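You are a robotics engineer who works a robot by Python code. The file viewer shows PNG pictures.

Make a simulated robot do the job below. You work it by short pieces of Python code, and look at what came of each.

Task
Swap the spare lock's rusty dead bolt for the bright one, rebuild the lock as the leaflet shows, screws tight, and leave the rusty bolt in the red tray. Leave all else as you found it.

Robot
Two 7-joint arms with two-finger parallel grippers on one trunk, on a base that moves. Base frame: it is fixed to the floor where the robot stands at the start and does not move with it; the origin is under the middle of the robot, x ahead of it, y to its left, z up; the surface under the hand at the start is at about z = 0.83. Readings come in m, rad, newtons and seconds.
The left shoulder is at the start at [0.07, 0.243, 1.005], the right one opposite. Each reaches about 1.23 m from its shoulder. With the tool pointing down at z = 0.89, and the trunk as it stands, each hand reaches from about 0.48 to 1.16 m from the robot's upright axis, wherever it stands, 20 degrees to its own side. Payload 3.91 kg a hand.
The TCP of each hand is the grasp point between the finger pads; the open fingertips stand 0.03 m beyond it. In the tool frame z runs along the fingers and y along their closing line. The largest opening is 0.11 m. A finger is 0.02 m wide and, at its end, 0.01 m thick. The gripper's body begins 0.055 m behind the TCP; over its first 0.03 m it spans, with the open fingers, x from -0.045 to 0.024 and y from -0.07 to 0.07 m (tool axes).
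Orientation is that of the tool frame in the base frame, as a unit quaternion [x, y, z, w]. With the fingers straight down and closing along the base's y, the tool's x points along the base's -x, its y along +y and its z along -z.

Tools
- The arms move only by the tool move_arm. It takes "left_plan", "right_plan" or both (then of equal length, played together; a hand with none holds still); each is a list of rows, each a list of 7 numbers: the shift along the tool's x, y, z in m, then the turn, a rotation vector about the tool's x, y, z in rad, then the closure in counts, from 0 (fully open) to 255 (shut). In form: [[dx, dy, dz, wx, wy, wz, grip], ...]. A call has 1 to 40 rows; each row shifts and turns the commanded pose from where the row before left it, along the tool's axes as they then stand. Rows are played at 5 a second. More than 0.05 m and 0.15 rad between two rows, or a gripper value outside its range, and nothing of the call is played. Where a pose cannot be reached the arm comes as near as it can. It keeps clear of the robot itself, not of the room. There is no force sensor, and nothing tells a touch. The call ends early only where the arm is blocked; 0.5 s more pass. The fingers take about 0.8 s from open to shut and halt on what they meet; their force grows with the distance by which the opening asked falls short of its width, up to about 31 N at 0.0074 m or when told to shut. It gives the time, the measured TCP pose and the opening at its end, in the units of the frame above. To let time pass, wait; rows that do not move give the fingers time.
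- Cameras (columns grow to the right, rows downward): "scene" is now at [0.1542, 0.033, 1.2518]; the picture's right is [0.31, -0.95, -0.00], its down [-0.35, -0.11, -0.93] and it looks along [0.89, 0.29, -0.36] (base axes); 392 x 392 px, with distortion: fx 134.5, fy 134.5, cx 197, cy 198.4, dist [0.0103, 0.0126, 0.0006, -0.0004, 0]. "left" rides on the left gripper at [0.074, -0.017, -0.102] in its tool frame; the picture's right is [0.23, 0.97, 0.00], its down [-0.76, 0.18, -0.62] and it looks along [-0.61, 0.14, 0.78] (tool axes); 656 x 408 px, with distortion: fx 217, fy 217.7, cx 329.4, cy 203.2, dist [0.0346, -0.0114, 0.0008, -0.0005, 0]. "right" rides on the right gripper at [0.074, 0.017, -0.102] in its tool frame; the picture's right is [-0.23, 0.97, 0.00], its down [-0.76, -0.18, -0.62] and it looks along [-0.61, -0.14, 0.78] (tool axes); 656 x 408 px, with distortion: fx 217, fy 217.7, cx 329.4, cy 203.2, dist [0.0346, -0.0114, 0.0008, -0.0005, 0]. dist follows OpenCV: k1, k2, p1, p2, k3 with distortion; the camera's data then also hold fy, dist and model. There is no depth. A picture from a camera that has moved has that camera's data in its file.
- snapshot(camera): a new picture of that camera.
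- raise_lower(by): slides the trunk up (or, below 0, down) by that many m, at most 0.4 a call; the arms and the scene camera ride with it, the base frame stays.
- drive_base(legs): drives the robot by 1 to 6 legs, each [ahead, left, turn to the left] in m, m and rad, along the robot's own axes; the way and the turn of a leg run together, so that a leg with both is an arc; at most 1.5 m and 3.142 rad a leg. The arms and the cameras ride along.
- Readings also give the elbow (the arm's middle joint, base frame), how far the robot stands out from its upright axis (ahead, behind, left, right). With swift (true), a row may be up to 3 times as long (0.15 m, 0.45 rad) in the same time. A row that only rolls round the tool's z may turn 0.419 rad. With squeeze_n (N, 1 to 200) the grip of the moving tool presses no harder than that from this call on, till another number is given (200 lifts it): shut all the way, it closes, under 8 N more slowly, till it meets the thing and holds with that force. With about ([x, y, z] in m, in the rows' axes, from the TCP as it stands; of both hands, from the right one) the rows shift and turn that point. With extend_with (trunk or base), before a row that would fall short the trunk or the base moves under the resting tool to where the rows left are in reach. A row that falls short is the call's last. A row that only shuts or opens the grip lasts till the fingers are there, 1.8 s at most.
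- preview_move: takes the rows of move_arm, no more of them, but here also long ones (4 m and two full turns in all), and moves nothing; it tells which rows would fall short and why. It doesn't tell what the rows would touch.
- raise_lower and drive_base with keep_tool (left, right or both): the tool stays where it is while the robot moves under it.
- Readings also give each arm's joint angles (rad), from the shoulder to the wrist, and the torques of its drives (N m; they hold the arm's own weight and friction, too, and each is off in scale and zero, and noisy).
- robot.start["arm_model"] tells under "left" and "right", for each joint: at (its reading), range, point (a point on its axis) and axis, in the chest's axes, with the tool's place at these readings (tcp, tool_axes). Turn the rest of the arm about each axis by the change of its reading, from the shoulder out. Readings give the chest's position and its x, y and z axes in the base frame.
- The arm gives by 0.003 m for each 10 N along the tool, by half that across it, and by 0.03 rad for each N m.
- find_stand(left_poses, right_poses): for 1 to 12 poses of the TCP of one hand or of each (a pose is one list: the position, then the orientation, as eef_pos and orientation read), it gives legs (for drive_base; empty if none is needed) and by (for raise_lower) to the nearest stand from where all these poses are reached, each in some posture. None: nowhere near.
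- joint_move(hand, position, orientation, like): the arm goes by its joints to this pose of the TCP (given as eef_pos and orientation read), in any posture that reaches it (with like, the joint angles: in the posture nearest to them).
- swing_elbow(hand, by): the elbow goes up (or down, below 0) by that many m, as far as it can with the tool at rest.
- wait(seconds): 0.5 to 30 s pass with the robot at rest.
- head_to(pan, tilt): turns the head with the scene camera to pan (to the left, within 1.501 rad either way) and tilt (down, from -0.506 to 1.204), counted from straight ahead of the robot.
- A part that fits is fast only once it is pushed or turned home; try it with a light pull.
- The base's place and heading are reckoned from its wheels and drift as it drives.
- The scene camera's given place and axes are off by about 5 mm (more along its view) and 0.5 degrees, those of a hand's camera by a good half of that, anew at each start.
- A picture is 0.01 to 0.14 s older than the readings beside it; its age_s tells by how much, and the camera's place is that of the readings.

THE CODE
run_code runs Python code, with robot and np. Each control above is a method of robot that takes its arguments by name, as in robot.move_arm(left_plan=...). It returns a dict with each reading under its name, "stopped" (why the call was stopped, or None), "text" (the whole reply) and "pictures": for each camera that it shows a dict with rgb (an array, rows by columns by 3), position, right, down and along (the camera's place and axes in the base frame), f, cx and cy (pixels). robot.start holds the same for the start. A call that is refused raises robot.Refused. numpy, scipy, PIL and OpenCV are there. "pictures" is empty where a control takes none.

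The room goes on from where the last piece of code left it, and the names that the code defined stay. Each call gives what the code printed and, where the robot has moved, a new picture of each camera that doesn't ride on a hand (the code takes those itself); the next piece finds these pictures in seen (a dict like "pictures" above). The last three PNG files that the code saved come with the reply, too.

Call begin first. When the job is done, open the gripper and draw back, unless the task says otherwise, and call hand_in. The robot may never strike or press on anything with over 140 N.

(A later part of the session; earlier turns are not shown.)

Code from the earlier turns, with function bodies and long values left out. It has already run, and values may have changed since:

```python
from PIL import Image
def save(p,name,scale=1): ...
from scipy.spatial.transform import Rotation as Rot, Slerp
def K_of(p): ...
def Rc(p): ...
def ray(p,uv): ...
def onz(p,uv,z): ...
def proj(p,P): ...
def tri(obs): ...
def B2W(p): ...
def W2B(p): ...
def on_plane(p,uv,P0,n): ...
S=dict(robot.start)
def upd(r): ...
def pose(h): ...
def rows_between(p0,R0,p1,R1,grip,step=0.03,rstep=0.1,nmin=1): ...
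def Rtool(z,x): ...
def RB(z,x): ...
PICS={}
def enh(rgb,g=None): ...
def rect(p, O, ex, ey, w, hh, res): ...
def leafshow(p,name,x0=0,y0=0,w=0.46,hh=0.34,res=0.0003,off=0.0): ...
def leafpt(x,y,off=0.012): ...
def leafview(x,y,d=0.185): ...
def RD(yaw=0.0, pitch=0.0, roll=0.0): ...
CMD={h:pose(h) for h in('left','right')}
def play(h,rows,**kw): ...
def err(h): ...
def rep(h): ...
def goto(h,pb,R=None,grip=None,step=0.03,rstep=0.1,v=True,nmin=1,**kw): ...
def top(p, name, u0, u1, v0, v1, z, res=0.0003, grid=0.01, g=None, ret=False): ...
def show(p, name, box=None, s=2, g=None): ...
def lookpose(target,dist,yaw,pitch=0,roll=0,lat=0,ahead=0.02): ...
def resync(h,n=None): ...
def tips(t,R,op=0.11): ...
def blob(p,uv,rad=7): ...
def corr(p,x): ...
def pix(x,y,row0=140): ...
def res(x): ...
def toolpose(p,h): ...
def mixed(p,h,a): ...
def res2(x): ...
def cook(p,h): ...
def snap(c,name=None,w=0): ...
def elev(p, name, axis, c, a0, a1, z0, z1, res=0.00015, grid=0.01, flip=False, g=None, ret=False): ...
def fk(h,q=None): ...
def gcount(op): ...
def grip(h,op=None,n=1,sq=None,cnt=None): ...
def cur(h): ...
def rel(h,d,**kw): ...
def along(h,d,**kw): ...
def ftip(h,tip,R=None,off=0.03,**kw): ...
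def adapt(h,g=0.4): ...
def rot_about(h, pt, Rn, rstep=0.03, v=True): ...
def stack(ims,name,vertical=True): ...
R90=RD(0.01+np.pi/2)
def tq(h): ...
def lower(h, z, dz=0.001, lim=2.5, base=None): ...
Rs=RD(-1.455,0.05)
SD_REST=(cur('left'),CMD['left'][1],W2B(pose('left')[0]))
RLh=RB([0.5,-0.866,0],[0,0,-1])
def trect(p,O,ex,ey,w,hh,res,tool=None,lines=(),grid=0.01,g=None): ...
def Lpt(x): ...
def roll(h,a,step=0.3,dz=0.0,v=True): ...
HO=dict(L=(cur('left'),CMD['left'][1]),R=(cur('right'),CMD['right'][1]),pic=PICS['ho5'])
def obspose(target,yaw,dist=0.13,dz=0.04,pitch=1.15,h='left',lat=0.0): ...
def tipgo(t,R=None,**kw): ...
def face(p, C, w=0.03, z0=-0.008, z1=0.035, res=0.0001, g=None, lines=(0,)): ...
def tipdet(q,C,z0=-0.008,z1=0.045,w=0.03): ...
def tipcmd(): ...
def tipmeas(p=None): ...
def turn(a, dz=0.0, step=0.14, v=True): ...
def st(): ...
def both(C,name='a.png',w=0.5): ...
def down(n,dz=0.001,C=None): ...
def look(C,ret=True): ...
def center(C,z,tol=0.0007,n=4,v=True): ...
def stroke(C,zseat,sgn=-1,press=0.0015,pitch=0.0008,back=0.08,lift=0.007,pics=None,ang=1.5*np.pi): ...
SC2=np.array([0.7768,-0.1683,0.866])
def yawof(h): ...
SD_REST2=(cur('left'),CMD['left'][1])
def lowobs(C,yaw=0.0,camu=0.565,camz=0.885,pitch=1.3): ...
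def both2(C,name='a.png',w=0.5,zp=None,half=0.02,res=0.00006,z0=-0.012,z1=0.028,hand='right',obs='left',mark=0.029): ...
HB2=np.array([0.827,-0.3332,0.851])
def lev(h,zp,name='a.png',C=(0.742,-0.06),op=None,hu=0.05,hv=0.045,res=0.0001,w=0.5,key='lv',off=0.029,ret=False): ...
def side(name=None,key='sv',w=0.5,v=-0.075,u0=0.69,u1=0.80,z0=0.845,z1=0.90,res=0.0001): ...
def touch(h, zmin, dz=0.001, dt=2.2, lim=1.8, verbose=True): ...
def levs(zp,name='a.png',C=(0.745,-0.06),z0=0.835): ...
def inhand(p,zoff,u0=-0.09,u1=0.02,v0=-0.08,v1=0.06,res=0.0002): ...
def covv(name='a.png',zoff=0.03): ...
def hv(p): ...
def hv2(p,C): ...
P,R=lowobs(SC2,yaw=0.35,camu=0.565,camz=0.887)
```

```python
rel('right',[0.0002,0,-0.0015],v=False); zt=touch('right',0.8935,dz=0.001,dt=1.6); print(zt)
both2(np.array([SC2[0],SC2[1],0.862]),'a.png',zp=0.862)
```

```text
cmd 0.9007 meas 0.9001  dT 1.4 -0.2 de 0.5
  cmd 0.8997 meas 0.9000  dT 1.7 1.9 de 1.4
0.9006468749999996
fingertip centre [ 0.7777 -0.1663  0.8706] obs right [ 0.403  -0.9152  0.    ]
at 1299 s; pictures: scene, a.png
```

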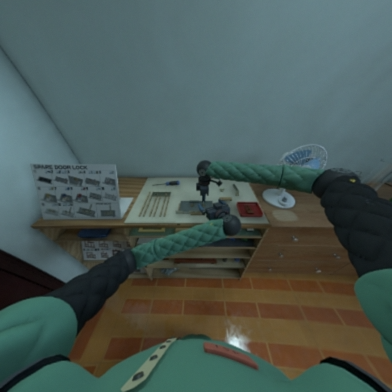

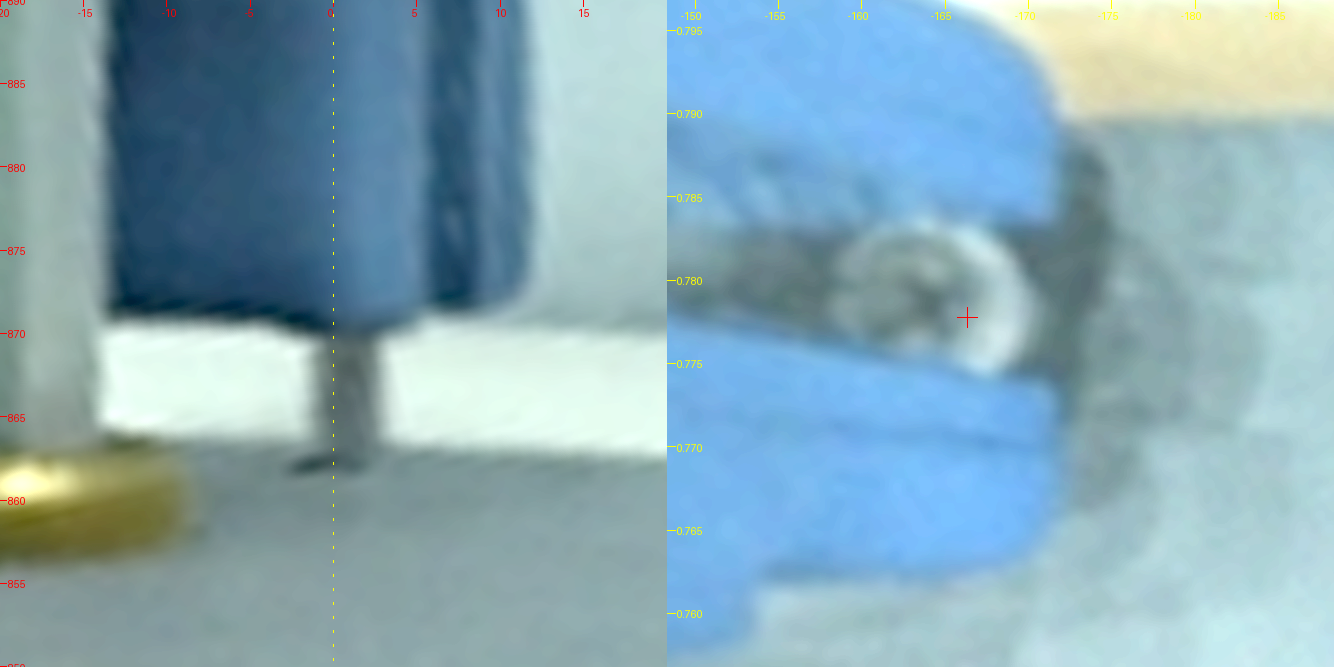

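```python
rel('right',[-0.0003,0.0008,0.0006]); both2(np.array([SC2[0],SC2[1],0.862]),'a.png',zp=0.862)
```

```text
r at [ 0.7775 -0.1658  0.8989] e [-0.7  0.1 -1.4] mrad [4. 1. 1.] open 0.0075 t 1300.4
fingertip centre [ 0.7772 -0.1665  0.8703] obs right [ 0.4029 -0.9152  0.    ]
at 1301 s; pictures: scene, a.png
```

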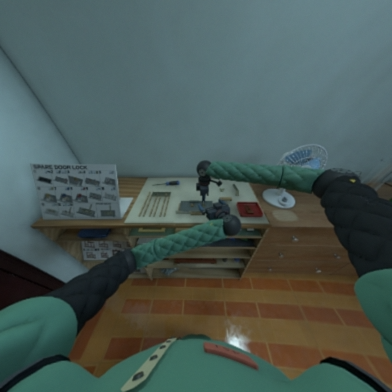

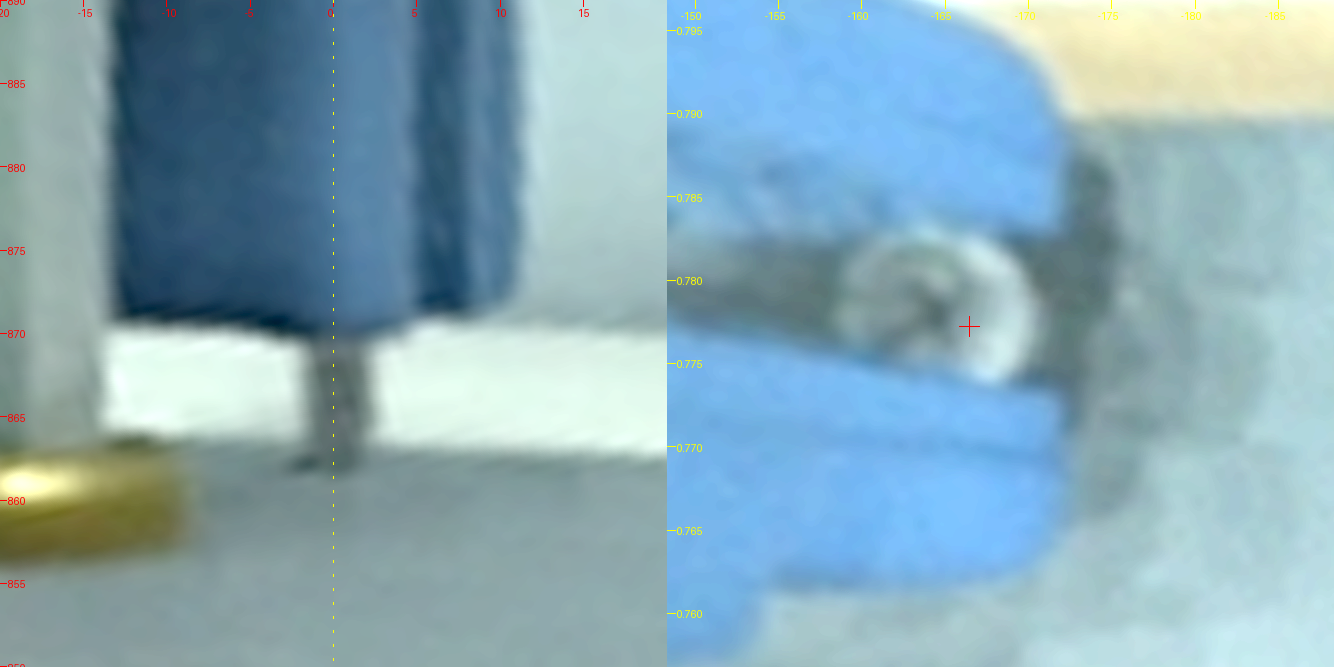

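```python
rel('right',[0,0.0005,0],v=False); zt=touch('right',0.8925,dz=0.001,dt=1.8); print(zt)
both2(np.array([SC2[0],SC2[1],0.862]),'a.png',zp=0.862)
```

```text
cmd 0.8993 meas 0.8995  dT 2.5 0.7 de 1.2
  cmd 0.8983 meas 0.8976  dT 0.5 0.2 de 0.3
  cmd 0.8973 meas 0.8956  dT 0.2 -1.7 de -1.3
  cmd 0.8963 meas 0.8956  dT 2.3 -0.3 de -0.2
  cmd 0.8953 meas 0.8956  dT 2.4 -0.5 de 1.1
  cmd 0.8943 meas 0.8956  dT 5.6 -0.5 de 2.1
0.895297083333333
fingertip centre [ 0.7777 -0.1653  0.8664] obs right [ 0.4028 -0.9153  0.    ]
at 1305 s; pictures: scene, a.png
```

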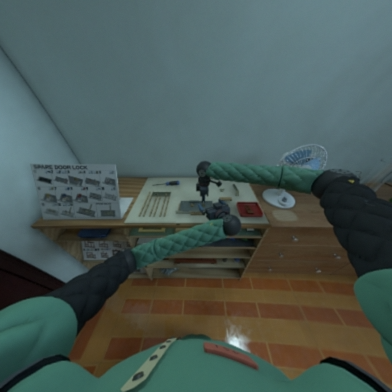

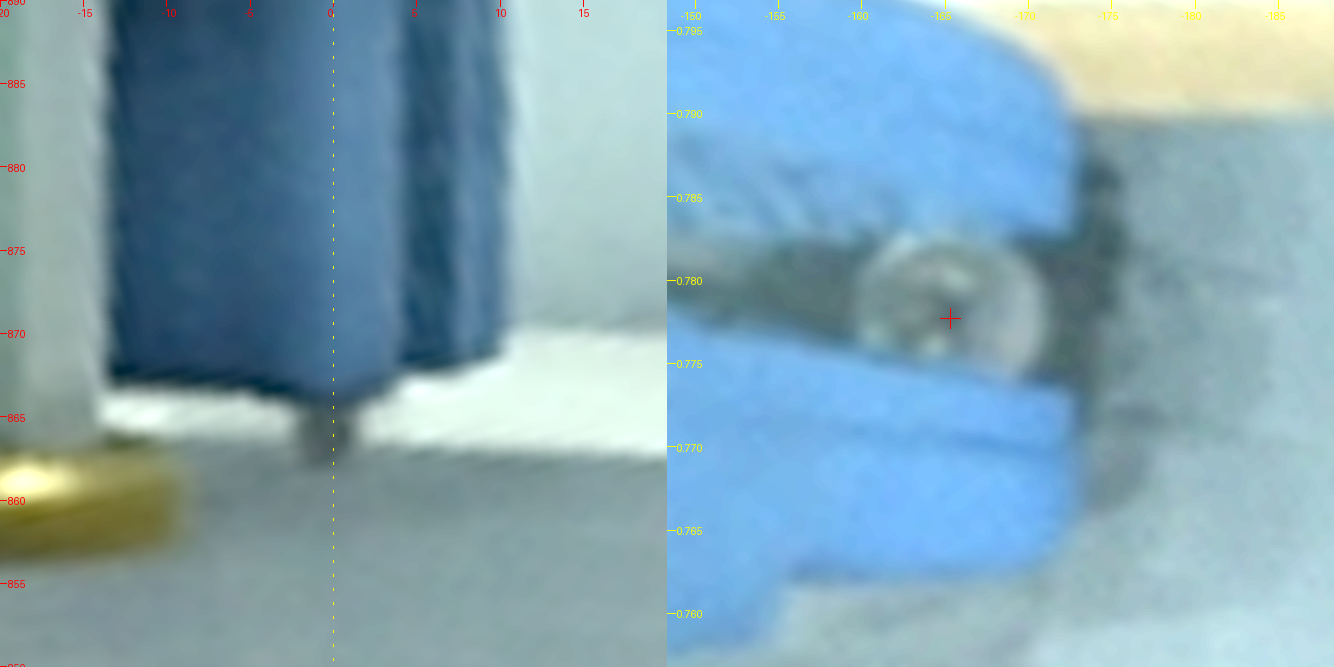

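```python
rel('right',[0,0,0.0012]); grip('right',0.016); rel('right',[0,0,0.012],step=0.003)
both2(np.array([SC2[0],SC2[1],0.862]),'a.png',zp=0.870)
rel('right',[0,0,0.06],step=0.015)
print(SD_REST,SD_REST2,{k:(v[0],W2B(v[1].apply([0,0,1])),W2B(v[1].apply([1,0,0]))) for k,v in HO.items()})
for k in ('sd0','sd1','sd2','sd3','sd4','ho0','ho0L','ho1','ho2','ho3','ho4','ho5','ho6','ho7','ec0','ecR0','ec1','ecR1','ec2','ecR2','ec3','ecR3'):
    p=PICS[k]; print(k,p['hand'],W2B(p['tool'][0]),W2B(p['tool'][1].apply([0,0,1])),W2B(p['tool'][1].apply([1,0,0])),p['open'])
```

```text
r at [ 0.7779 -0.1648  0.8956] e [-0.3  0.6  0.1] mrad [0. 3. 1.] open 0.0075 t 1305.1
r at [ 0.7788 -0.1637  0.8947] e [ 0.6  1.7 -0.8] mrad [ 3. -0.  1.] open 0.0154 t 1306.0
r at [ 0.7791 -0.1659  0.9075] e [ 0.9 -0.5  0. ] mrad [ 3. -0.  1.] open 0.0154 t 1307.1
fingertip centre [ 0.7782 -0.1661  0.8783] obs right [ 0.404  -0.9148  0.    ]
r at [ 0.7781 -0.1638  0.9663] e [-0.1  1.6 -1.2] mrad [ 4. -2.  1.] open 0.0154 t 1308.9
Traceback (most recent call last):
  File "code157", line 4, in <module>
    print(SD_REST,SD_REST2,{k:(v[0],W2B(v[1].apply([0,0,1])),W2B(v[1].apply([1,0,0]))) for k,v in HO.items()})
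                               ~^^^
KeyError: 0
at 1309 s; pictures: scene, a.png
```

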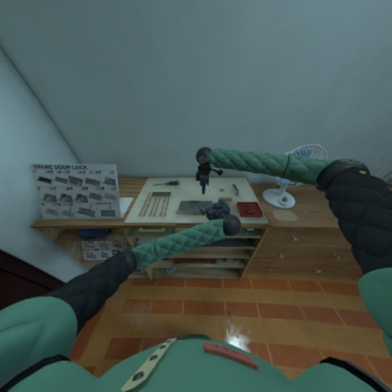

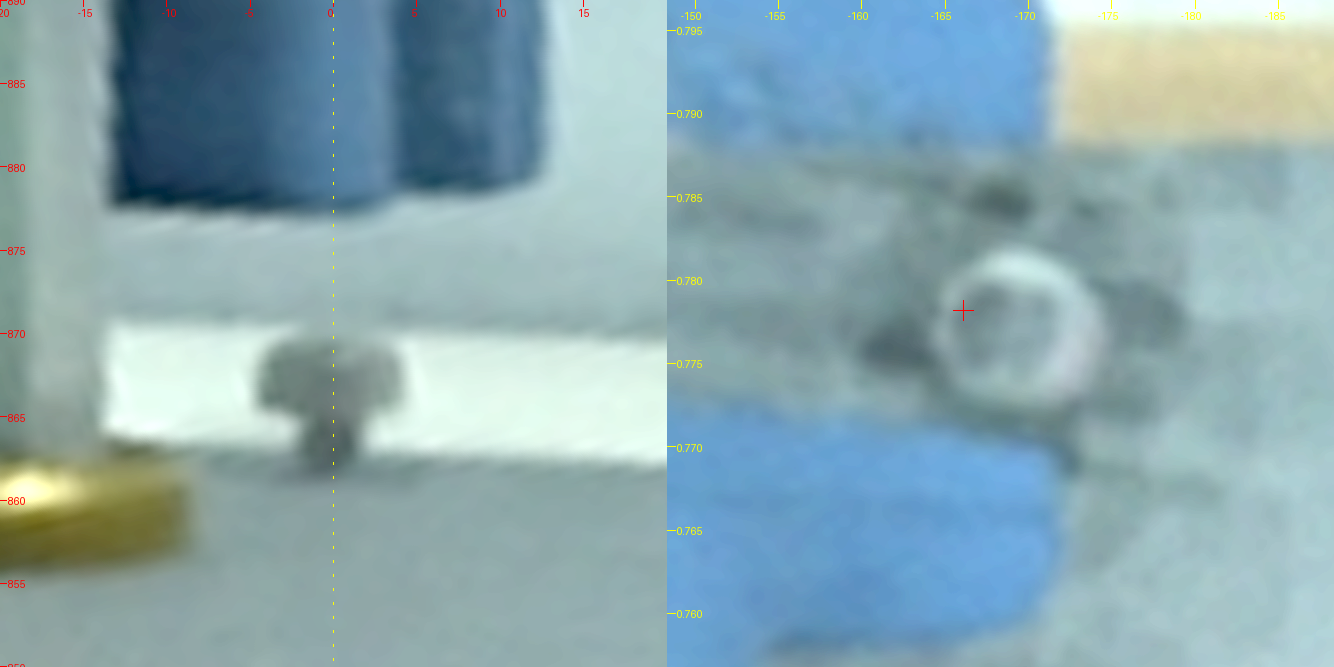

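```python
def desc(v):
    if isinstance(v,dict):
        if 'rgb' in v: return ('pic',v['hand'],W2B(v['tool'][0]))
        return {k:desc(x) for k,x in v.items()}
    if isinstance(v,(tuple,list)): return [desc(x) for x in v]
    if isinstance(v,Rot): return ('z',W2B(v.apply([0,0,1])),'x',W2B(v.apply([1,0,0])))
    return v
print(desc(SD_REST)); print(desc(SD_REST2))
for k,v in HO.items(): print(k,desc(v))
print('RLh',desc(RLh),'Rs',desc(Rs))
for k in ('sd0','sd1','sd2','sd3','sd4','ho0','ho0L','ho1','ho2','ho3','ho4','ho5','ho6','ho7','ec0','ecR0','ec1','ecR1','ec2','ecR2','ec3','ecR3','hb0','hb0R','hb1','hb2'):
    p=PICS[k]; print(k,p['hand'],W2B(p['tool'][0]),W2B(p['tool'][1].apply([0,0,1])),W2B(p['tool'][1].apply([1,0,0])),p['open'])
```

```text
[array([0.9903, 0.1009, 0.873 ]), ('z', array([ 0.0058, -0.0496, -0.9988]), 'x', array([-0.1154,  0.9921, -0.05  ])), array([0.9903, 0.1003, 0.8744])]
[array([0.9903, 0.1009, 0.868 ]), ('z', array([ 0.0077, -0.049 , -0.9988]), 'x', array([-0.1123,  0.9924, -0.0496]))]
L [array([ 0.8495, -0.1205,  1.0295]), ('z', array([ 0.4993, -0.8664, -0.0007]), 'x', array([-0.0001,  0.0008, -1.    ]))]
R [array([ 0.8594, -0.1375,  1.0894]), ('z', array([ 0.0001, -0.0066, -1.    ]), 'x', array([-0.866 , -0.5   ,  0.0032]))]
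pic ('pic', 'right', array([ 0.8593, -0.139 ,  1.09  ]))
RLh ('z', array([ 0.5  , -0.866,  0.   ]), 'x', array([ 0.,  0., -1.])) Rs ('z', array([ 0.0058, -0.0496, -0.9988]), 'x', array([-0.1154,  0.9921, -0.05  ]))
sd0 left [1.0032 0.1238 0.9768] [ 0.0041  0.0002 -1.    ] [-1.     -0.0003 -0.0041] 0.1099
sd1 left [0.9282 0.1089 0.9487] [ 0.7858  0.0016 -0.6185] [-0.6185  0.0019 -0.7858] 0.1099
sd2 left [0.9951 0.0983 0.9594] [ 0.0021 -0.0059 -1.    ] [-0.1283  0.9917 -0.0062] 0.1099
sd3 left [0.9888 0.1021 0.904 ] [ 0.0056 -0.0531 -0.9986] [-0.1125  0.9922 -0.0534] 0.0264
sd4 left [0.9928 0.1001 0.9489] [ 0.0071 -0.0505 -0.9987] [-0.1128  0.9923 -0.051 ] 0.0444
ho0 right [ 0.863  -0.1363  1.1662] [ 0.0009  0.0025 -1.    ] [-0.8669 -0.4985 -0.002 ] 0.0601
ho0L left [ 0.8487 -0.1193  1.0304] [ 0.4987 -0.8668  0.0009] [ 0.0011 -0.0004 -1.    ] 0.0263
ho1 right [ 0.7506 -0.2066  1.0916] [ 0.6782  0.3912 -0.6221] [-0.5404 -0.3083 -0.7829] 0.0601
ho2 right [ 0.8621 -0.141   1.0895] [-0.0046 -0.0082 -1.    ] [ 0.4976 -0.8674  0.0049] 0.0601
ho3 right [ 0.8613 -0.141   1.0893] [-0.0027 -0.0093 -1.    ] [-0.8639 -0.5036  0.007 ] 0.0601
ho4 right [ 0.8604 -0.1393  1.0904] [-0.0019 -0.01   -0.9999] [-0.8638 -0.5039  0.0067] 0.0601
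ho5 right [ 0.8593 -0.139   1.09  ] [-0.0055 -0.0096 -0.9999] [-0.8641 -0.5032  0.0095] 0.0287
ho6 right [ 0.8592 -0.1387  1.0892] [-0.0031 -0.0096 -0.9999] [-0.8644 -0.5027  0.0075] 0.0287
ho7 right [ 0.859  -0.1385  1.0893] [-0.003  -0.0098 -0.9999] [-0.8643 -0.5029  0.0075] 0.0287
ec0 left [ 0.7506 -0.0094  0.9309] [ 0.6403 -0.6505 -0.4084] [-0.2855  0.2921 -0.9128] 0.1099
ecR0 right [ 0.776  -0.0358  1.0484] [-0.0027 -0.0024 -1.    ] [-0.4271  0.9042 -0.001 ] 0.0287
ec1 left [ 0.7508 -0.0095  0.9307] [ 0.6402 -0.6504 -0.4088] [-0.2858  0.2923 -0.9126] 0.1099
ecR1 right [ 0.7761 -0.0347  1.0489] [-0.0044 -0.0019 -1.    ] [-0.9047 -0.4259  0.0048] 0.0287
ec2 left [ 0.7508 -0.0095  0.9308] [ 0.6402 -0.6504 -0.4087] [-0.2858  0.2922 -0.9127] 0.1099
ecR2 right [ 0.7752 -0.0366  1.0498] [-0.0043 -0.0036 -1.    ] [ 0.4247 -0.9053  0.0015] 0.0287
ec3 left [ 0.7508 -0.0095  0.9307] [ 0.6402 -0.6505 -0.4087] [-0.2858  0.2922 -0.9127] 0.1099
ecR3 right [ 0.7762 -0.0379  1.0491] [ 0.0004 -0.0024 -1.    ] [ 0.9046  0.4263 -0.0007] 0.0287
hb0 left [ 0.8505 -0.1202  1.0316] [ 0.4973 -0.8676 -0.0009] [ 0.0002  0.0012 -1.    ] 0.0599
hb0R right [ 0.86   -0.1351  1.0876] [ 0.0003 -0.0057 -1.    ] [-0.8635 -0.5044  0.0026] 0.0287
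hb1 left [ 0.8534 -0.1197  1.0291] [ 0.4943 -0.8693  0.0054] [ 0.0068 -0.0024 -1.    ] 0.0265
hb2 left [0.9914 0.1033 0.8811] [ 0.008  -0.0488 -0.9988] [-0.1109  0.9926 -0.0494] 0.0265
at 1309 s; pictures: none, as the robot has not moved
```

```python
goto('right',[0.85,-0.30,1.12],RD(0.524),grip=gcount(0.06))
rel('left',[-0.03,0,0.03]); goto('left',[0.68,-0.12,1.02],RD(0,0.6)); print(fk('left')[3:6].round(3))
goto('left',[0.82,0.0,1.03],RD(-0.3,0)); print(fk('left')[3:6].round(3))
goto('left',[0.94,0.06,1.0],RD(-1.0,0)); print(fk('left')[3:6].round(3))
goto('left',[0.9928,0.1001,0.95],Rs,grip=gcount(0.05)); print(fk('left')[3:6].round(3)); adapt('left'); goto('left',[0.992,0.1005,0.949],Rs)
p=snap('left','sd5',0.5)
a=top(PICS['sd4'],None,0.95,1.03,0.02,0.24,0.853,0.0002,0.01,g=0.6,ret=True); b=top(p,None,0.95,1.03,0.02,0.24,0.853,0.0002,0.01,g=0.6,ret=True); c=top(PICS['sd2'],None,0.95,1.03,0.02,0.24,0.853,0.0002,0.01,g=0.6,ret=True); stack([c,a,b],'a.png',True)
```

```text
r at [ 0.8505 -0.299   1.1183] e [ 0.5  1.  -1.7] mrad [-1.  6. -2.] open 0.0596 t 1311.5
l at [ 0.6454 -0.2059  0.9623] e [-1.  -1.4  2.4] mrad [-2. -1. -2.] open 0.11 t 1312.9
l at [ 0.6758 -0.1271  1.0128] e [-4.2 -7.1 -7.2] mrad [ 15. -90.  47.] open 0.11 t 1315.0
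[[ 0.322  0.002  0.741]
 [ 0.414 -0.053  0.865]
 [ 0.546 -0.139  1.166]]
l at [ 0.6757 -0.1273  1.0124] e [-144.3 -127.3  -17.6] mrad [ -73. -688.  327.] open 0.11 t 1316.1
[[ 0.323  0.003  0.74 ]
 [ 0.415 -0.052  0.865]
 [ 0.547 -0.139  1.165]]
l at [ 0.7682 -0.0336  1.0534] e [-171.8  -93.6   53.4] mrad [ -78. -690.  328.] open 0.11 t 1318.1
[[ 0.414  0.115  0.79 ]
 [ 0.508  0.06   0.913]
 [ 0.638 -0.044  1.209]]
l at [0.8256 0.0229 1.041 ] e [-167.2  -77.2   91. ] mrad [ -76. -689.  328.] open 0.0737 t 1319.6
[[0.428 0.213 0.814]
 [0.534 0.153 0.923]
 [0.692 0.021 1.193]]
l at [0.8928 0.0699 1.0286] e [-99.2 -30.6  79.6] mrad [ -46. -412.  197.] open 0.0501 t 1321.0
at 1322 s; pictures: scene, a.png
```

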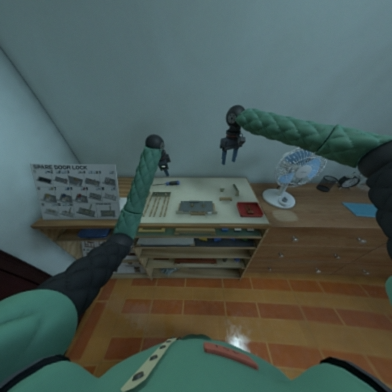

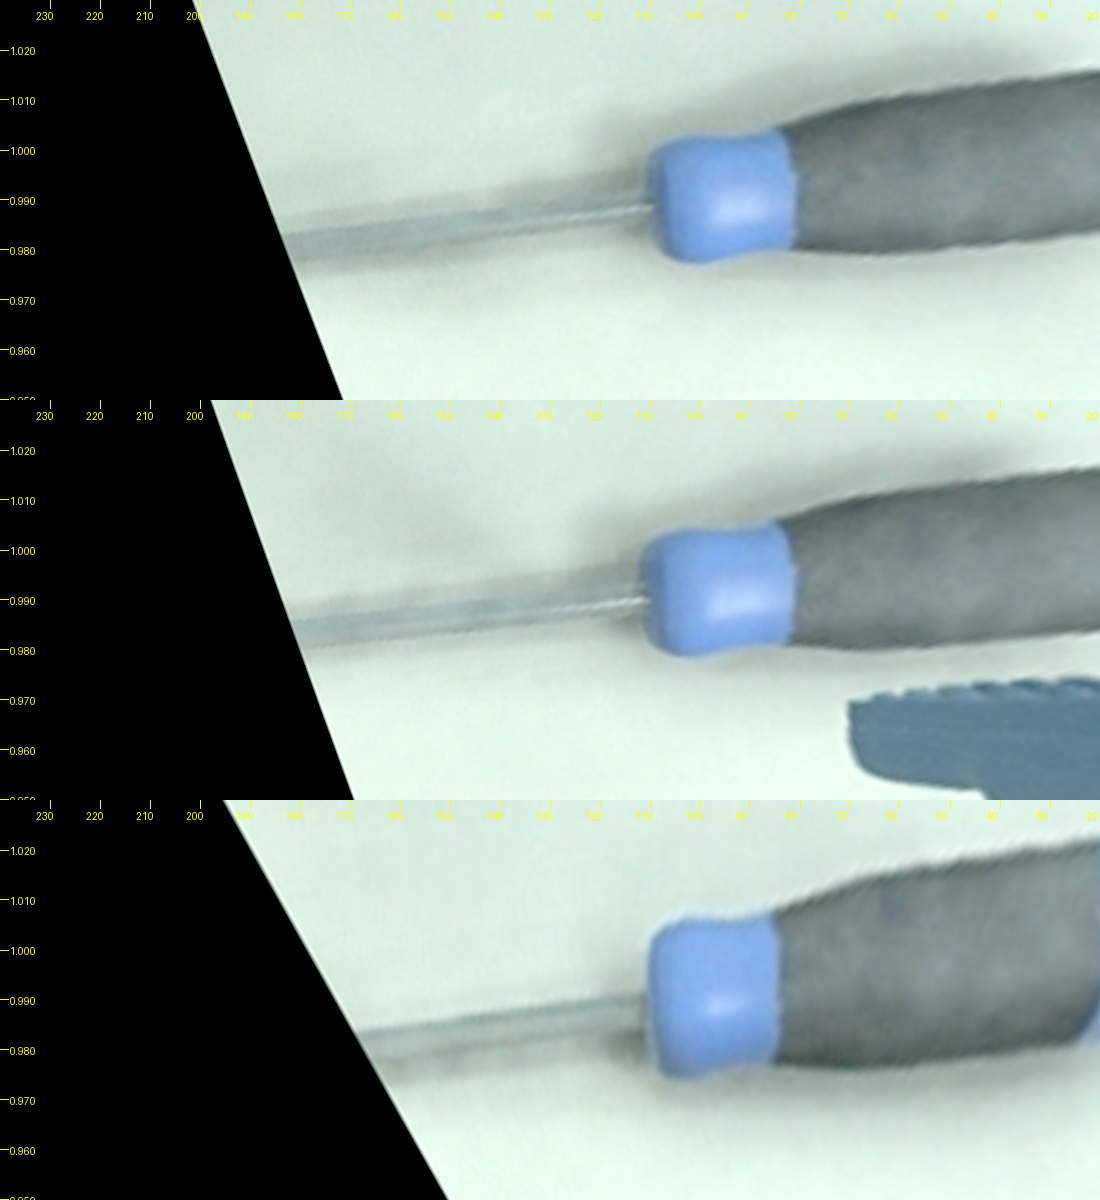

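```python
print(S['left_joint angles']); print(fk('left').round(3)); print([ (round(a,2),round(b,2)) for a,b in robot.start['arm_model']['left']['range']])
print({k:v for k,v in S.items() if k not in('pictures','text')})
print(S.get('text'))
CMD['left']=pose('left')
_play=play
def play(h,rows,**kw):
    r=None
    for i in range(0,len(rows),40):
        r=_play(h,rows[i:i+40],**kw)
        e,w=err(h)
        if np.linalg.norm(e)>9 or np.linalg.norm(w)>60:
            print(r['text']); CMD[h]=pose(h); raise RuntimeError('fell short')
    return r
q=seen['scene']; Image.fromarray(enh(q['rgb'][100:300,20:300],0.7)).resize((1120,800),Image.BICUBIC).save('a.png')
```

```text
[0.801, 0.227, -0.293, 1.721, 0.394, -1.974, -0.885]
[[0.07  0.022 1.207]
 [0.07  0.109 1.207]
 [0.183 0.146 1.097]
 [0.474 0.223 0.864]
 [0.6   0.181 0.96 ]
 [0.804 0.075 1.21 ]
 [0.828 0.072 1.16 ]
 [0.885 0.066 1.038]]
[(-1.15, 2.97), (-0.4, 2.57), (-2.57, 2.57), (0.03, 2.51), (-2.86, 2.86), (-2.01, 2.01), (-3.0, 3.0)]
{'stopped': None, 'time': 1321.6, 'left_eef_pos': [0.8294, 0.3371, 1.0282], 'left_orientation': [0.447, 0.868, 0.134, 0.17], 'left_opening': 0.0501, 'left_joint angles': [0.801, 0.227, -0.293, 1.721, 0.394, -1.974, -0.885], 'left_joint torques': [47.58, 4.54, 6.87, 11.22, -0.4, 0.35, 0.05], 'left_elbow': [0.3785, 0.3592, 0.8647], 'right_eef_pos': [0.903, -0.0249, 1.1183], 'right_orientation': [-0.406, 0.914, -0.001, -0.002], 'right_opening': 0.0596, 'right_joint angles': [1.672, 0.665, -1.506, 1.593, 1.646, -1.693, 0.414], 'right_joint torques': [50.45, 2.91, 25.03, 4.2, 0.32, 0.34, 0.25], 'right_elbow': [0.6989, -0.4853, 1.2543], 'trunk travel left (down, up)': [-0.651, 0.289], 'robot x, y, heading': [0.0394, -0.1272, 0.316], 'stands out': [0.942, 0.27, 0.434, 0.634], 'chest position':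 [0.051, -0.1218, 1.2058], 'chest axes': [[0.9506, 0.3104, -0.0111], [-0.3104, 0.9506, 0.0009], [0.0108, 0.0025, 0.9999]], 'head pan, tilt': [0.002, 0.698], 'arm_model': {'left': {'at': [1.3816, 1.16012, -0.95138, 1.87204, 1.62473, -2.01271, 0.69918], 'range': [[-1.15192, 2.96706], [-0.40143, 2.56563], [-2.56563, 2.56563], [0.03491, 2.51327], [-2.86234, 2.86234], [-2.00713, 2.00713], [-3.00197, 3.00197]], 'point': [[0.0598, 0.1533, 0.0018], [0.0598, 0.2399, 0.002], [0.1236, 0.3887, -0.0092], [0.3034, 0.7237, -0.019], [0.4358, 0.6594, 0.0534], [0.6678, 0.4613, 0.2021], [0.6689, 0.4615, 0.1471]], 'axis': [[0.0, -1.0, -0.0026], [0.1782, -0.0025, 0.984], [-0.3929, -0.917, 0.0688], [0.3787, -0.2295, -0.8966], [-0.6837, 0.5837, -0.4381], [-0.6433, -0.7654, -0.0158], [-0.019, -0.0046, 0.9998]], 'slides': [False, False, False, False, False, False, False], 'tcp': [0.6715, 0.4622, 0.0121], 'tool_axes': [[-0.9998, -0.0001, -0.019], [-0.0001, 1.0, 0.0046], [0.019, 0.0046, -0.9998]]}, 'right': {'at': [1.48283, 0.4407, -1.04807, 1.35961, 1.36729, -2.0169, 0.8491], 'range': [[-1.15192, 2.96706], [-0.40143, 2.56563], [-2.56563, 2.56563], [0.03491, 2.51327], [-2.86234, 2.86234], [-2.00713, 2.00713], [-3.00197, 3.00197]], 'point': [[0.0598, -0.1584, 0.001], [0.0598, -0.2451, 0.0007], [0.2061, -0.3143, -0.0109], [0.5626, -0.4466, -0.0205], [0.686, -0.3603, 0.0444], [0.8854, -0.1309, 0.1956], [0.8865, -0.1307, 0.1407]], 'axis': [[0.0, -1.0, -0.0026], [-0.0779, 0.0026, -0.997], [0.9017, -0.4264, -0.0715], [-0.1448, -0.4538, 0.8793], [0.5874, 0.6757, 0.4455], [0.7505, -0.6607, 0.0125], [0.0196, 0.0034, -0.9998]], 'slides': [False, False, False, False, False, False, False], 'tcp': [0.8891, -0.1303, 0.0057], 'tool_axes': [[-0.9998, 0.0001, -0.0196], [0.0001, 1.0, 0.0034], [0.0196, 0.0034, -0.9998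]]}}, "left joints allow a turn about the tool's z of": [2.618, -4.363], "right joints allow a turn about the tool's z of": [2.618, -3.316], 'left hand out of reach, approached as far as the arm can': "row 1 (row 1: the arm would meet the robot's body; short by 0.026 m and 0.087 rad)"}
time: 1321.6
left_eef_pos: [0.8294, 0.3371, 1.0282]
left_orientation: [0.447, 0.868, 0.134, 0.17]
left_opening: 0.0501
left_joint angles: [0.801, 0.227, -0.293, 1.721, 0.394, -1.974, -0.885]
left_joint torques: [47.58, 4.54, 6.87, 11.22, -0.4, 0.35, 0.05]
left_elbow: [0.3785, 0.3592, 0.8647]
right_eef_pos: [0.903, -0.0249, 1.1183]
right_orientation: [-0.406, 0.914, -0.001, -0.002]
right_opening: 0.0596
right_joint angles: [1.672, 0.665, -1.506, 1.593, 1.646, -1.693, 0.414]
right_joint torques: [50.45, 2.91, 25.03, 4.2, 0.32, 0.34, 0.25]
right_elbow: [0.6989, -0.4853, 1.2543]
trunk travel left (down, up): [-0.651, 0.289]
robot x, y, heading: [0.0394, -0.1272, 0.316]
stands out: [0.942, 0.27, 0.434, 0.634]
chest position: [0.051, -0.1218, 1.2058]
chest axes: [[0.9506, 0.3104, -0.0111], [-0.3104, 0.9506, 0.0009], [0.0108, 0.0025, 0.9999]]
head pan, tilt: [0.002, 0.698]
at 1322 s; pictures: a.png
```

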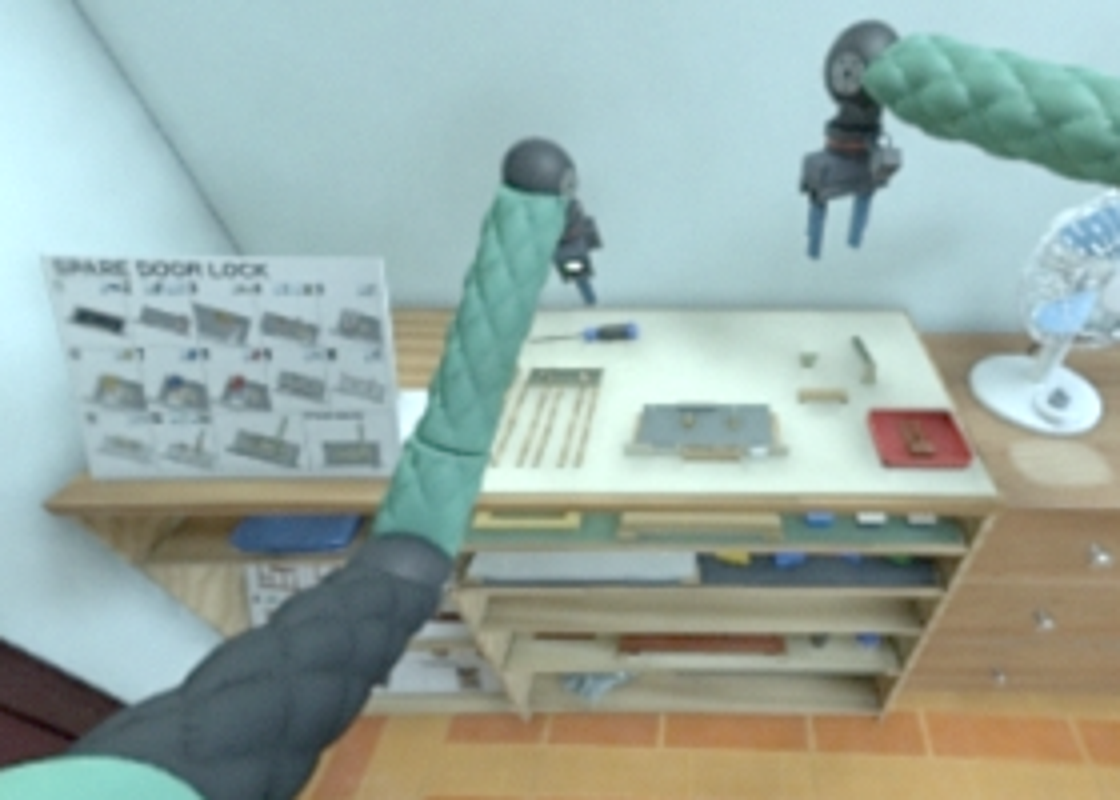

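```python
r=upd(robot.swing_elbow(hand='left',by=0.35)); print(r['stopped'],S['left_joint angles']); print(fk('left').round(3)); print(W2B(pose('left')[0])); print([k for k in r if 'reach' in k or 'elbow' in k], r['text'][-400:])
CMD['left']=pose('left')
```

```text
None [1.6, 0.766, -1.614, 1.721, 1.246, -1.25, -0.253]
[[0.07  0.024 1.212]
 [0.069 0.11  1.212]
 [0.185 0.224 1.215]
 [0.482 0.461 1.223]
 [0.606 0.353 1.219]
 [0.803 0.077 1.209]
 [0.827 0.074 1.16 ]
 [0.885 0.068 1.038]]
[0.8941 0.0684 1.029 ]
['left_elbow', 'right_elbow'] ght_joint torques: [48.8, 2.65, 22.99, 6.41, 0.04, 0.27, 0.26]
right_elbow: [0.6965, -0.4886, 1.2594]
trunk travel left (down, up): [-0.651, 0.289]
robot x, y, heading: [0.0394, -0.1272, 0.316]
stands out: [0.943, 0.27, 0.675, 0.633]
chest position: [0.0497, -0.1204, 1.2107]
chest axes: [[0.9505, 0.3105, -0.0111], [-0.3105, 0.9506, -0.0004], [0.0104, 0.0038, 0.9999]]
head pan, tilt: [0.002, 0.698]
at 1325 s; pictures: scene
```

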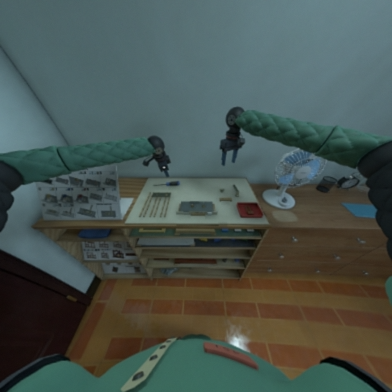

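```python
goto('left',[0.97,0.09,1.0],Rs); print(fk('left')[3:6].round(3))
goto('left',[0.992,0.1005,0.949],Rs); adapt('left'); goto('left',[0.9915,0.1012,0.91],Rs,step=0.01); adapt('left');print(fk('left')[3:6].round(3))
lev('left',0.853,'a.png',C=(0.99,0.11),hu=0.05,hv=0.07,res=0.00013)
```

```text
l at [0.9694 0.087  0.9994] e [-0.6 -3.  -0.6] mrad [ 4. -1. -3.] open 0.0501 t 1327.0
[[0.543 0.374 1.212]
 [0.692 0.304 1.208]
 [0.958 0.094 1.2  ]]
l at [0.9896 0.0977 0.9489] e [-2.4 -2.8 -0.1] mrad [ 3. -4. -3.] open 0.0501 t 1328.0
l at [0.9928 0.1008 0.9086] e [ 1.3 -0.4 -1.4] mrad [ 2.  0. -3.] open 0.0501 t 1329.3
[[0.551 0.355 1.163]
 [0.703 0.296 1.145]
 [0.982 0.106 1.11 ]]
fingertip centre [0.9933 0.0997 0.8792] yaw -1.4578628688428665
at 1330 s; pictures: scene, a.png
```

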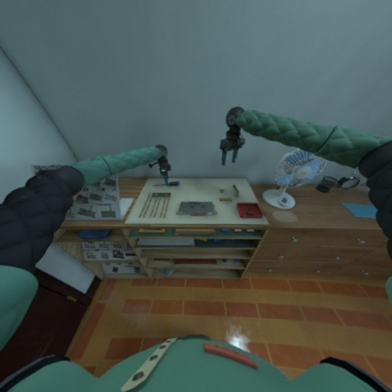

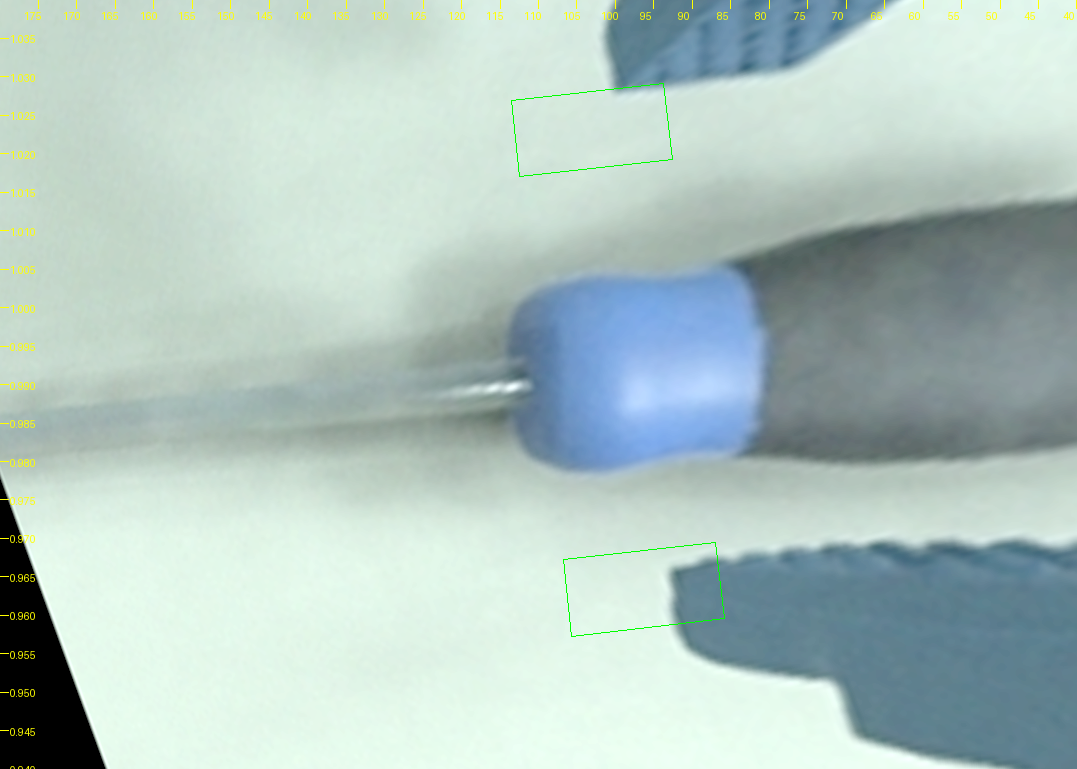

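```python
r=upd(robot.swing_elbow(hand='left',by=0.06)); print(fk('left')[3:6].round(3)); rep('left')
goto('left',[0.9912,0.102,0.885],Rs,step=0.008); adapt('left'); goto('left',[0.9912,0.102,0.8735],Rs,step=0.004); print(fk('left')[3:6].round(3))
lev('left',0.853,'a.png',C=(0.99,0.11),hu=0.05,hv=0.07,res=0.00013)
```

```text
[[0.559 0.345 1.229]
 [0.709 0.289 1.195]
 [0.982 0.107 1.108]]
l at [0.9933 0.1008 0.9086] e [ 1.3 -0.3 -0.8] mrad [ 1.  0. -2.] open 0.0501 t 1331.0
l at [0.992  0.1013 0.8846] e [ 0.8 -0.7 -0.4] mrad [ 2.  0. -3.] open 0.0501 t 1333.0
l at [0.9924 0.1007 0.8749] e [ 1.2 -1.3  1.4] mrad [ 2.  0. -3.] open 0.0501 t 1333.9
[[0.56  0.343 1.205]
 [0.71  0.288 1.167]
 [0.982 0.108 1.075]]
fingertip centre [0.9918 0.1002 0.8457] yaw -1.4598581106150097
at 1334 s; pictures: scene, a.png
```

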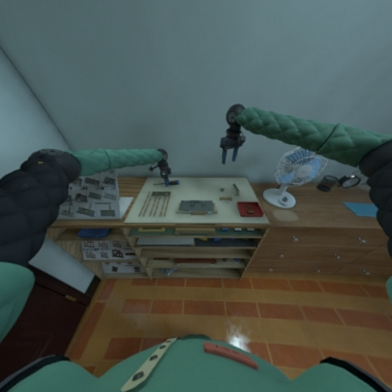

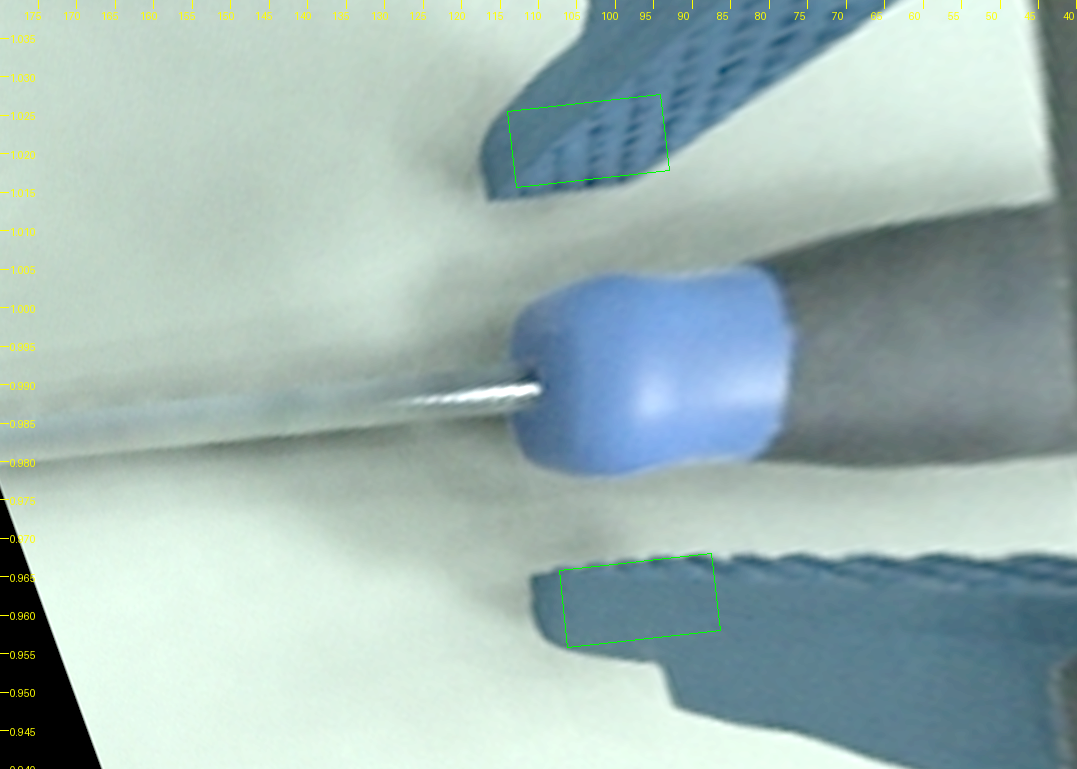

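```python
grip('left',cnt=255,sq=200); SD_REST3=(cur('left').copy(),CMD['left'][1],W2B(pose('left')[0])); rel('left',[0,0,0.03],step=0.006)
p=snap('left','sd6',0.5)
def sdv(p): return trect(p,[0.10,-0.03,0.02],[-1,0,0],[0,1,0],0.16,0.06,0.00015,g=0.6)
stack([sdv(PICS['sd3']),sdv(p)],'a.png',True)
```

```text
l at [0.9923 0.1004 0.8749] e [ 1.1 -1.6  1.4] mrad [ 1.  5. -4.] open 0.0266 t 1335.4
l at [0.9907 0.1025 0.9048] e [-0.5  0.5  1.3] mrad [ 1.  5. -4.] open 0.0266 t 1337.1
at 1338 s; pictures: scene, a.png
```

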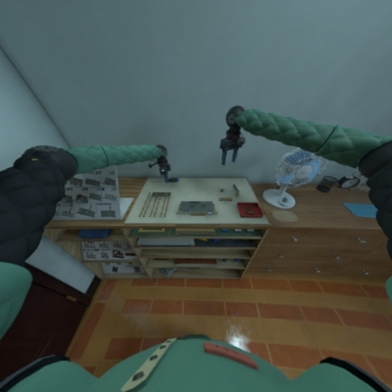

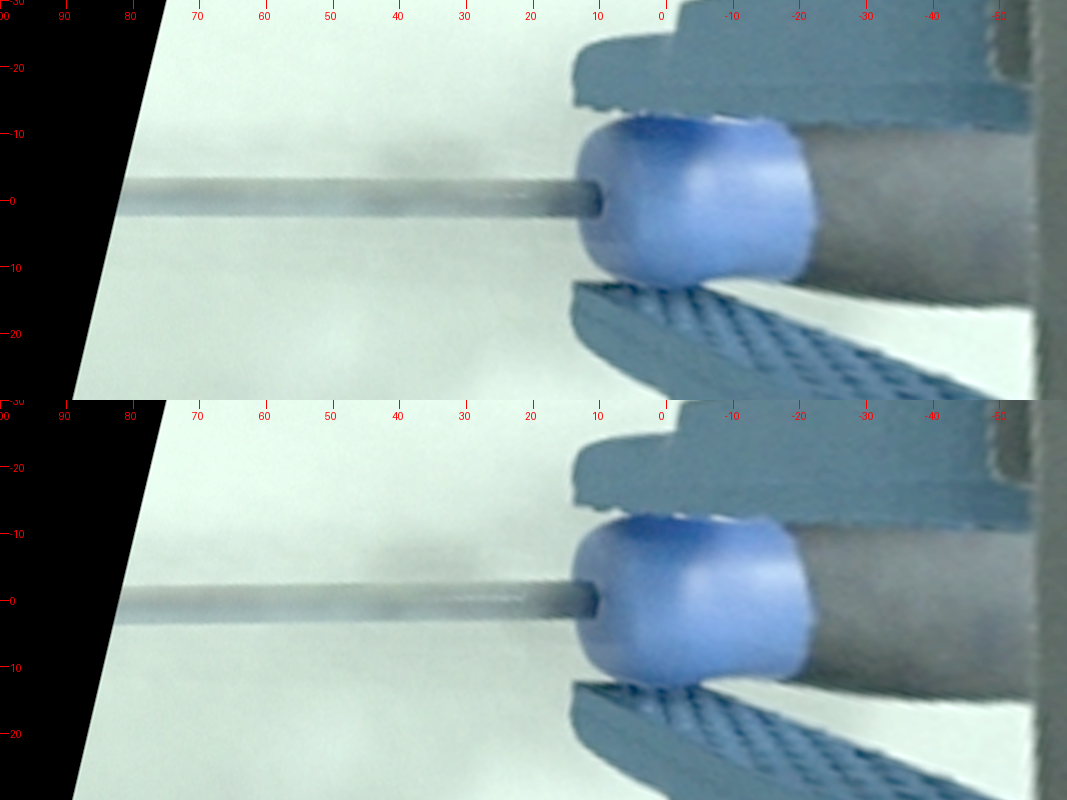

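```python
rel('left',[-0.05,-0.08,0.14]); goto('left',[0.85,-0.12,1.03],RLh,rstep=0.08); adapt('left'); goto('left',[0.85,-0.12,1.03],RLh); print(fk('left')[3:6].round(3),S['left_joint angles'])
goto('right',[0.85,-0.28,1.175],RD(0.524)); goto('right',[0.861,-0.138,1.175],RD(0.524)); adapt('right'); goto('right',[0.861,-0.138,1.166],RD(0.524))
p=snap('right','hp0',0.5); q=snap('left','hp0L')
W=Image.new('RGB',(656*2,408*2))
for i,k in enumerate(('ho0','hp0','ho0L','hp0L')): W.paste(Image.fromarray(enh(PICS[k]['rgb'][::-1,::-1],0.7)),((i%2)*656,(i//2)*408))
W.save('a.png')
```

```text
l at [0.9426 0.0201 1.0452] e [ 1.4 -1.9  1.7] mrad [ 5.  3. -4.] open 0.0266 t 1339.2
l at [ 0.851  -0.1185  1.0301] e [1.  1.5 0.1] mrad [ 2.  7. -1.] open 0.0261 t 1344.3
l at [ 0.8501 -0.1211  1.0308] e [ 0.1 -1.1  0.8] mrad [ 1.  6. -4.] open 0.0261 t 1344.8
[[0.454 0.448 1.033]
 [0.568 0.331 1.027]
 [0.747 0.043 1.04 ]] [1.122, 0.735, -1.297, 1.808, 1.932, -0.051, -0.695]
r at [ 0.8519 -0.2809  1.172 ] e [ 1.9 -0.9 -3. ] mrad [-2.  4.  2.] open 0.0596 t 1346.4
r at [ 0.8616 -0.1374  1.1758] e [0.6 0.6 0.8] mrad [-4.  2.  0.] open 0.0596 t 1347.9
r at [ 0.8625 -0.1376  1.1659] e [ 1.5  0.4 -0.1] mrad [-6.  1.  4.] open 0.0596 t 1349.3
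at 1350 s; pictures: scene, a.png
```

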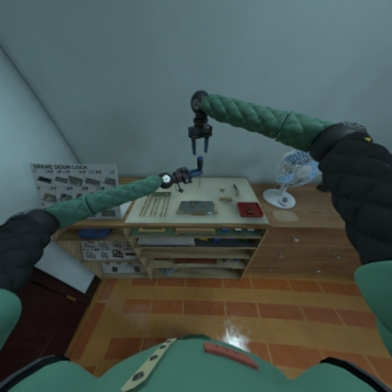

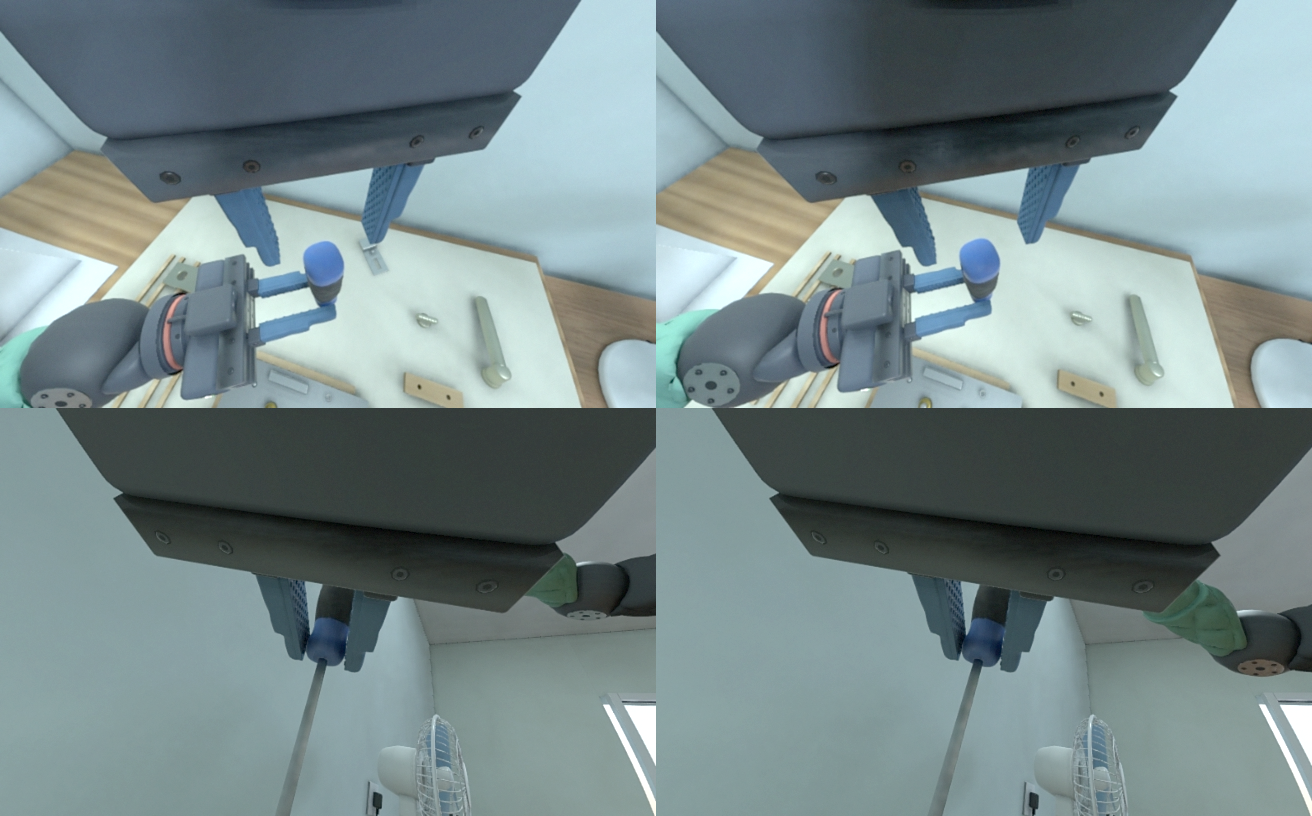

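```python
goto('right',[0.861,-0.1395,1.166],RD(2.095),rstep=0.14); adapt('right'); goto('right',[0.8615,-0.140,1.09],RD(2.095),step=0.012); adapt('right')
p=snap('right','hp2',0.5); print(W2B(p['tool'][0]),W2B(p['tool'][1].apply([0,0,1])))
def hov(p): return trect(p,[0,0.04,-0.05],[0,-1,0],[0,0,1],0.08,0.24,0.0002,lines=[0],g=0.7)
stack([hov(PICS['ho2']),hov(p)],'a.png',False)
```

```text
r at [ 0.8604 -0.1377  1.1644] e [-0.6  1.8 -1.6] mrad [1. 4. 5.] open 0.0596 t 1352.7
r at [ 0.8624 -0.1402  1.0887] e [ 0.9 -0.2 -1.3] mrad [ 2. -1.  2.] open 0.0596 t 1354.5
[ 0.8623 -0.1403  1.0898] [ 0.0021  0.001  -1.    ]
at 1355 s; pictures: scene, a.png
```

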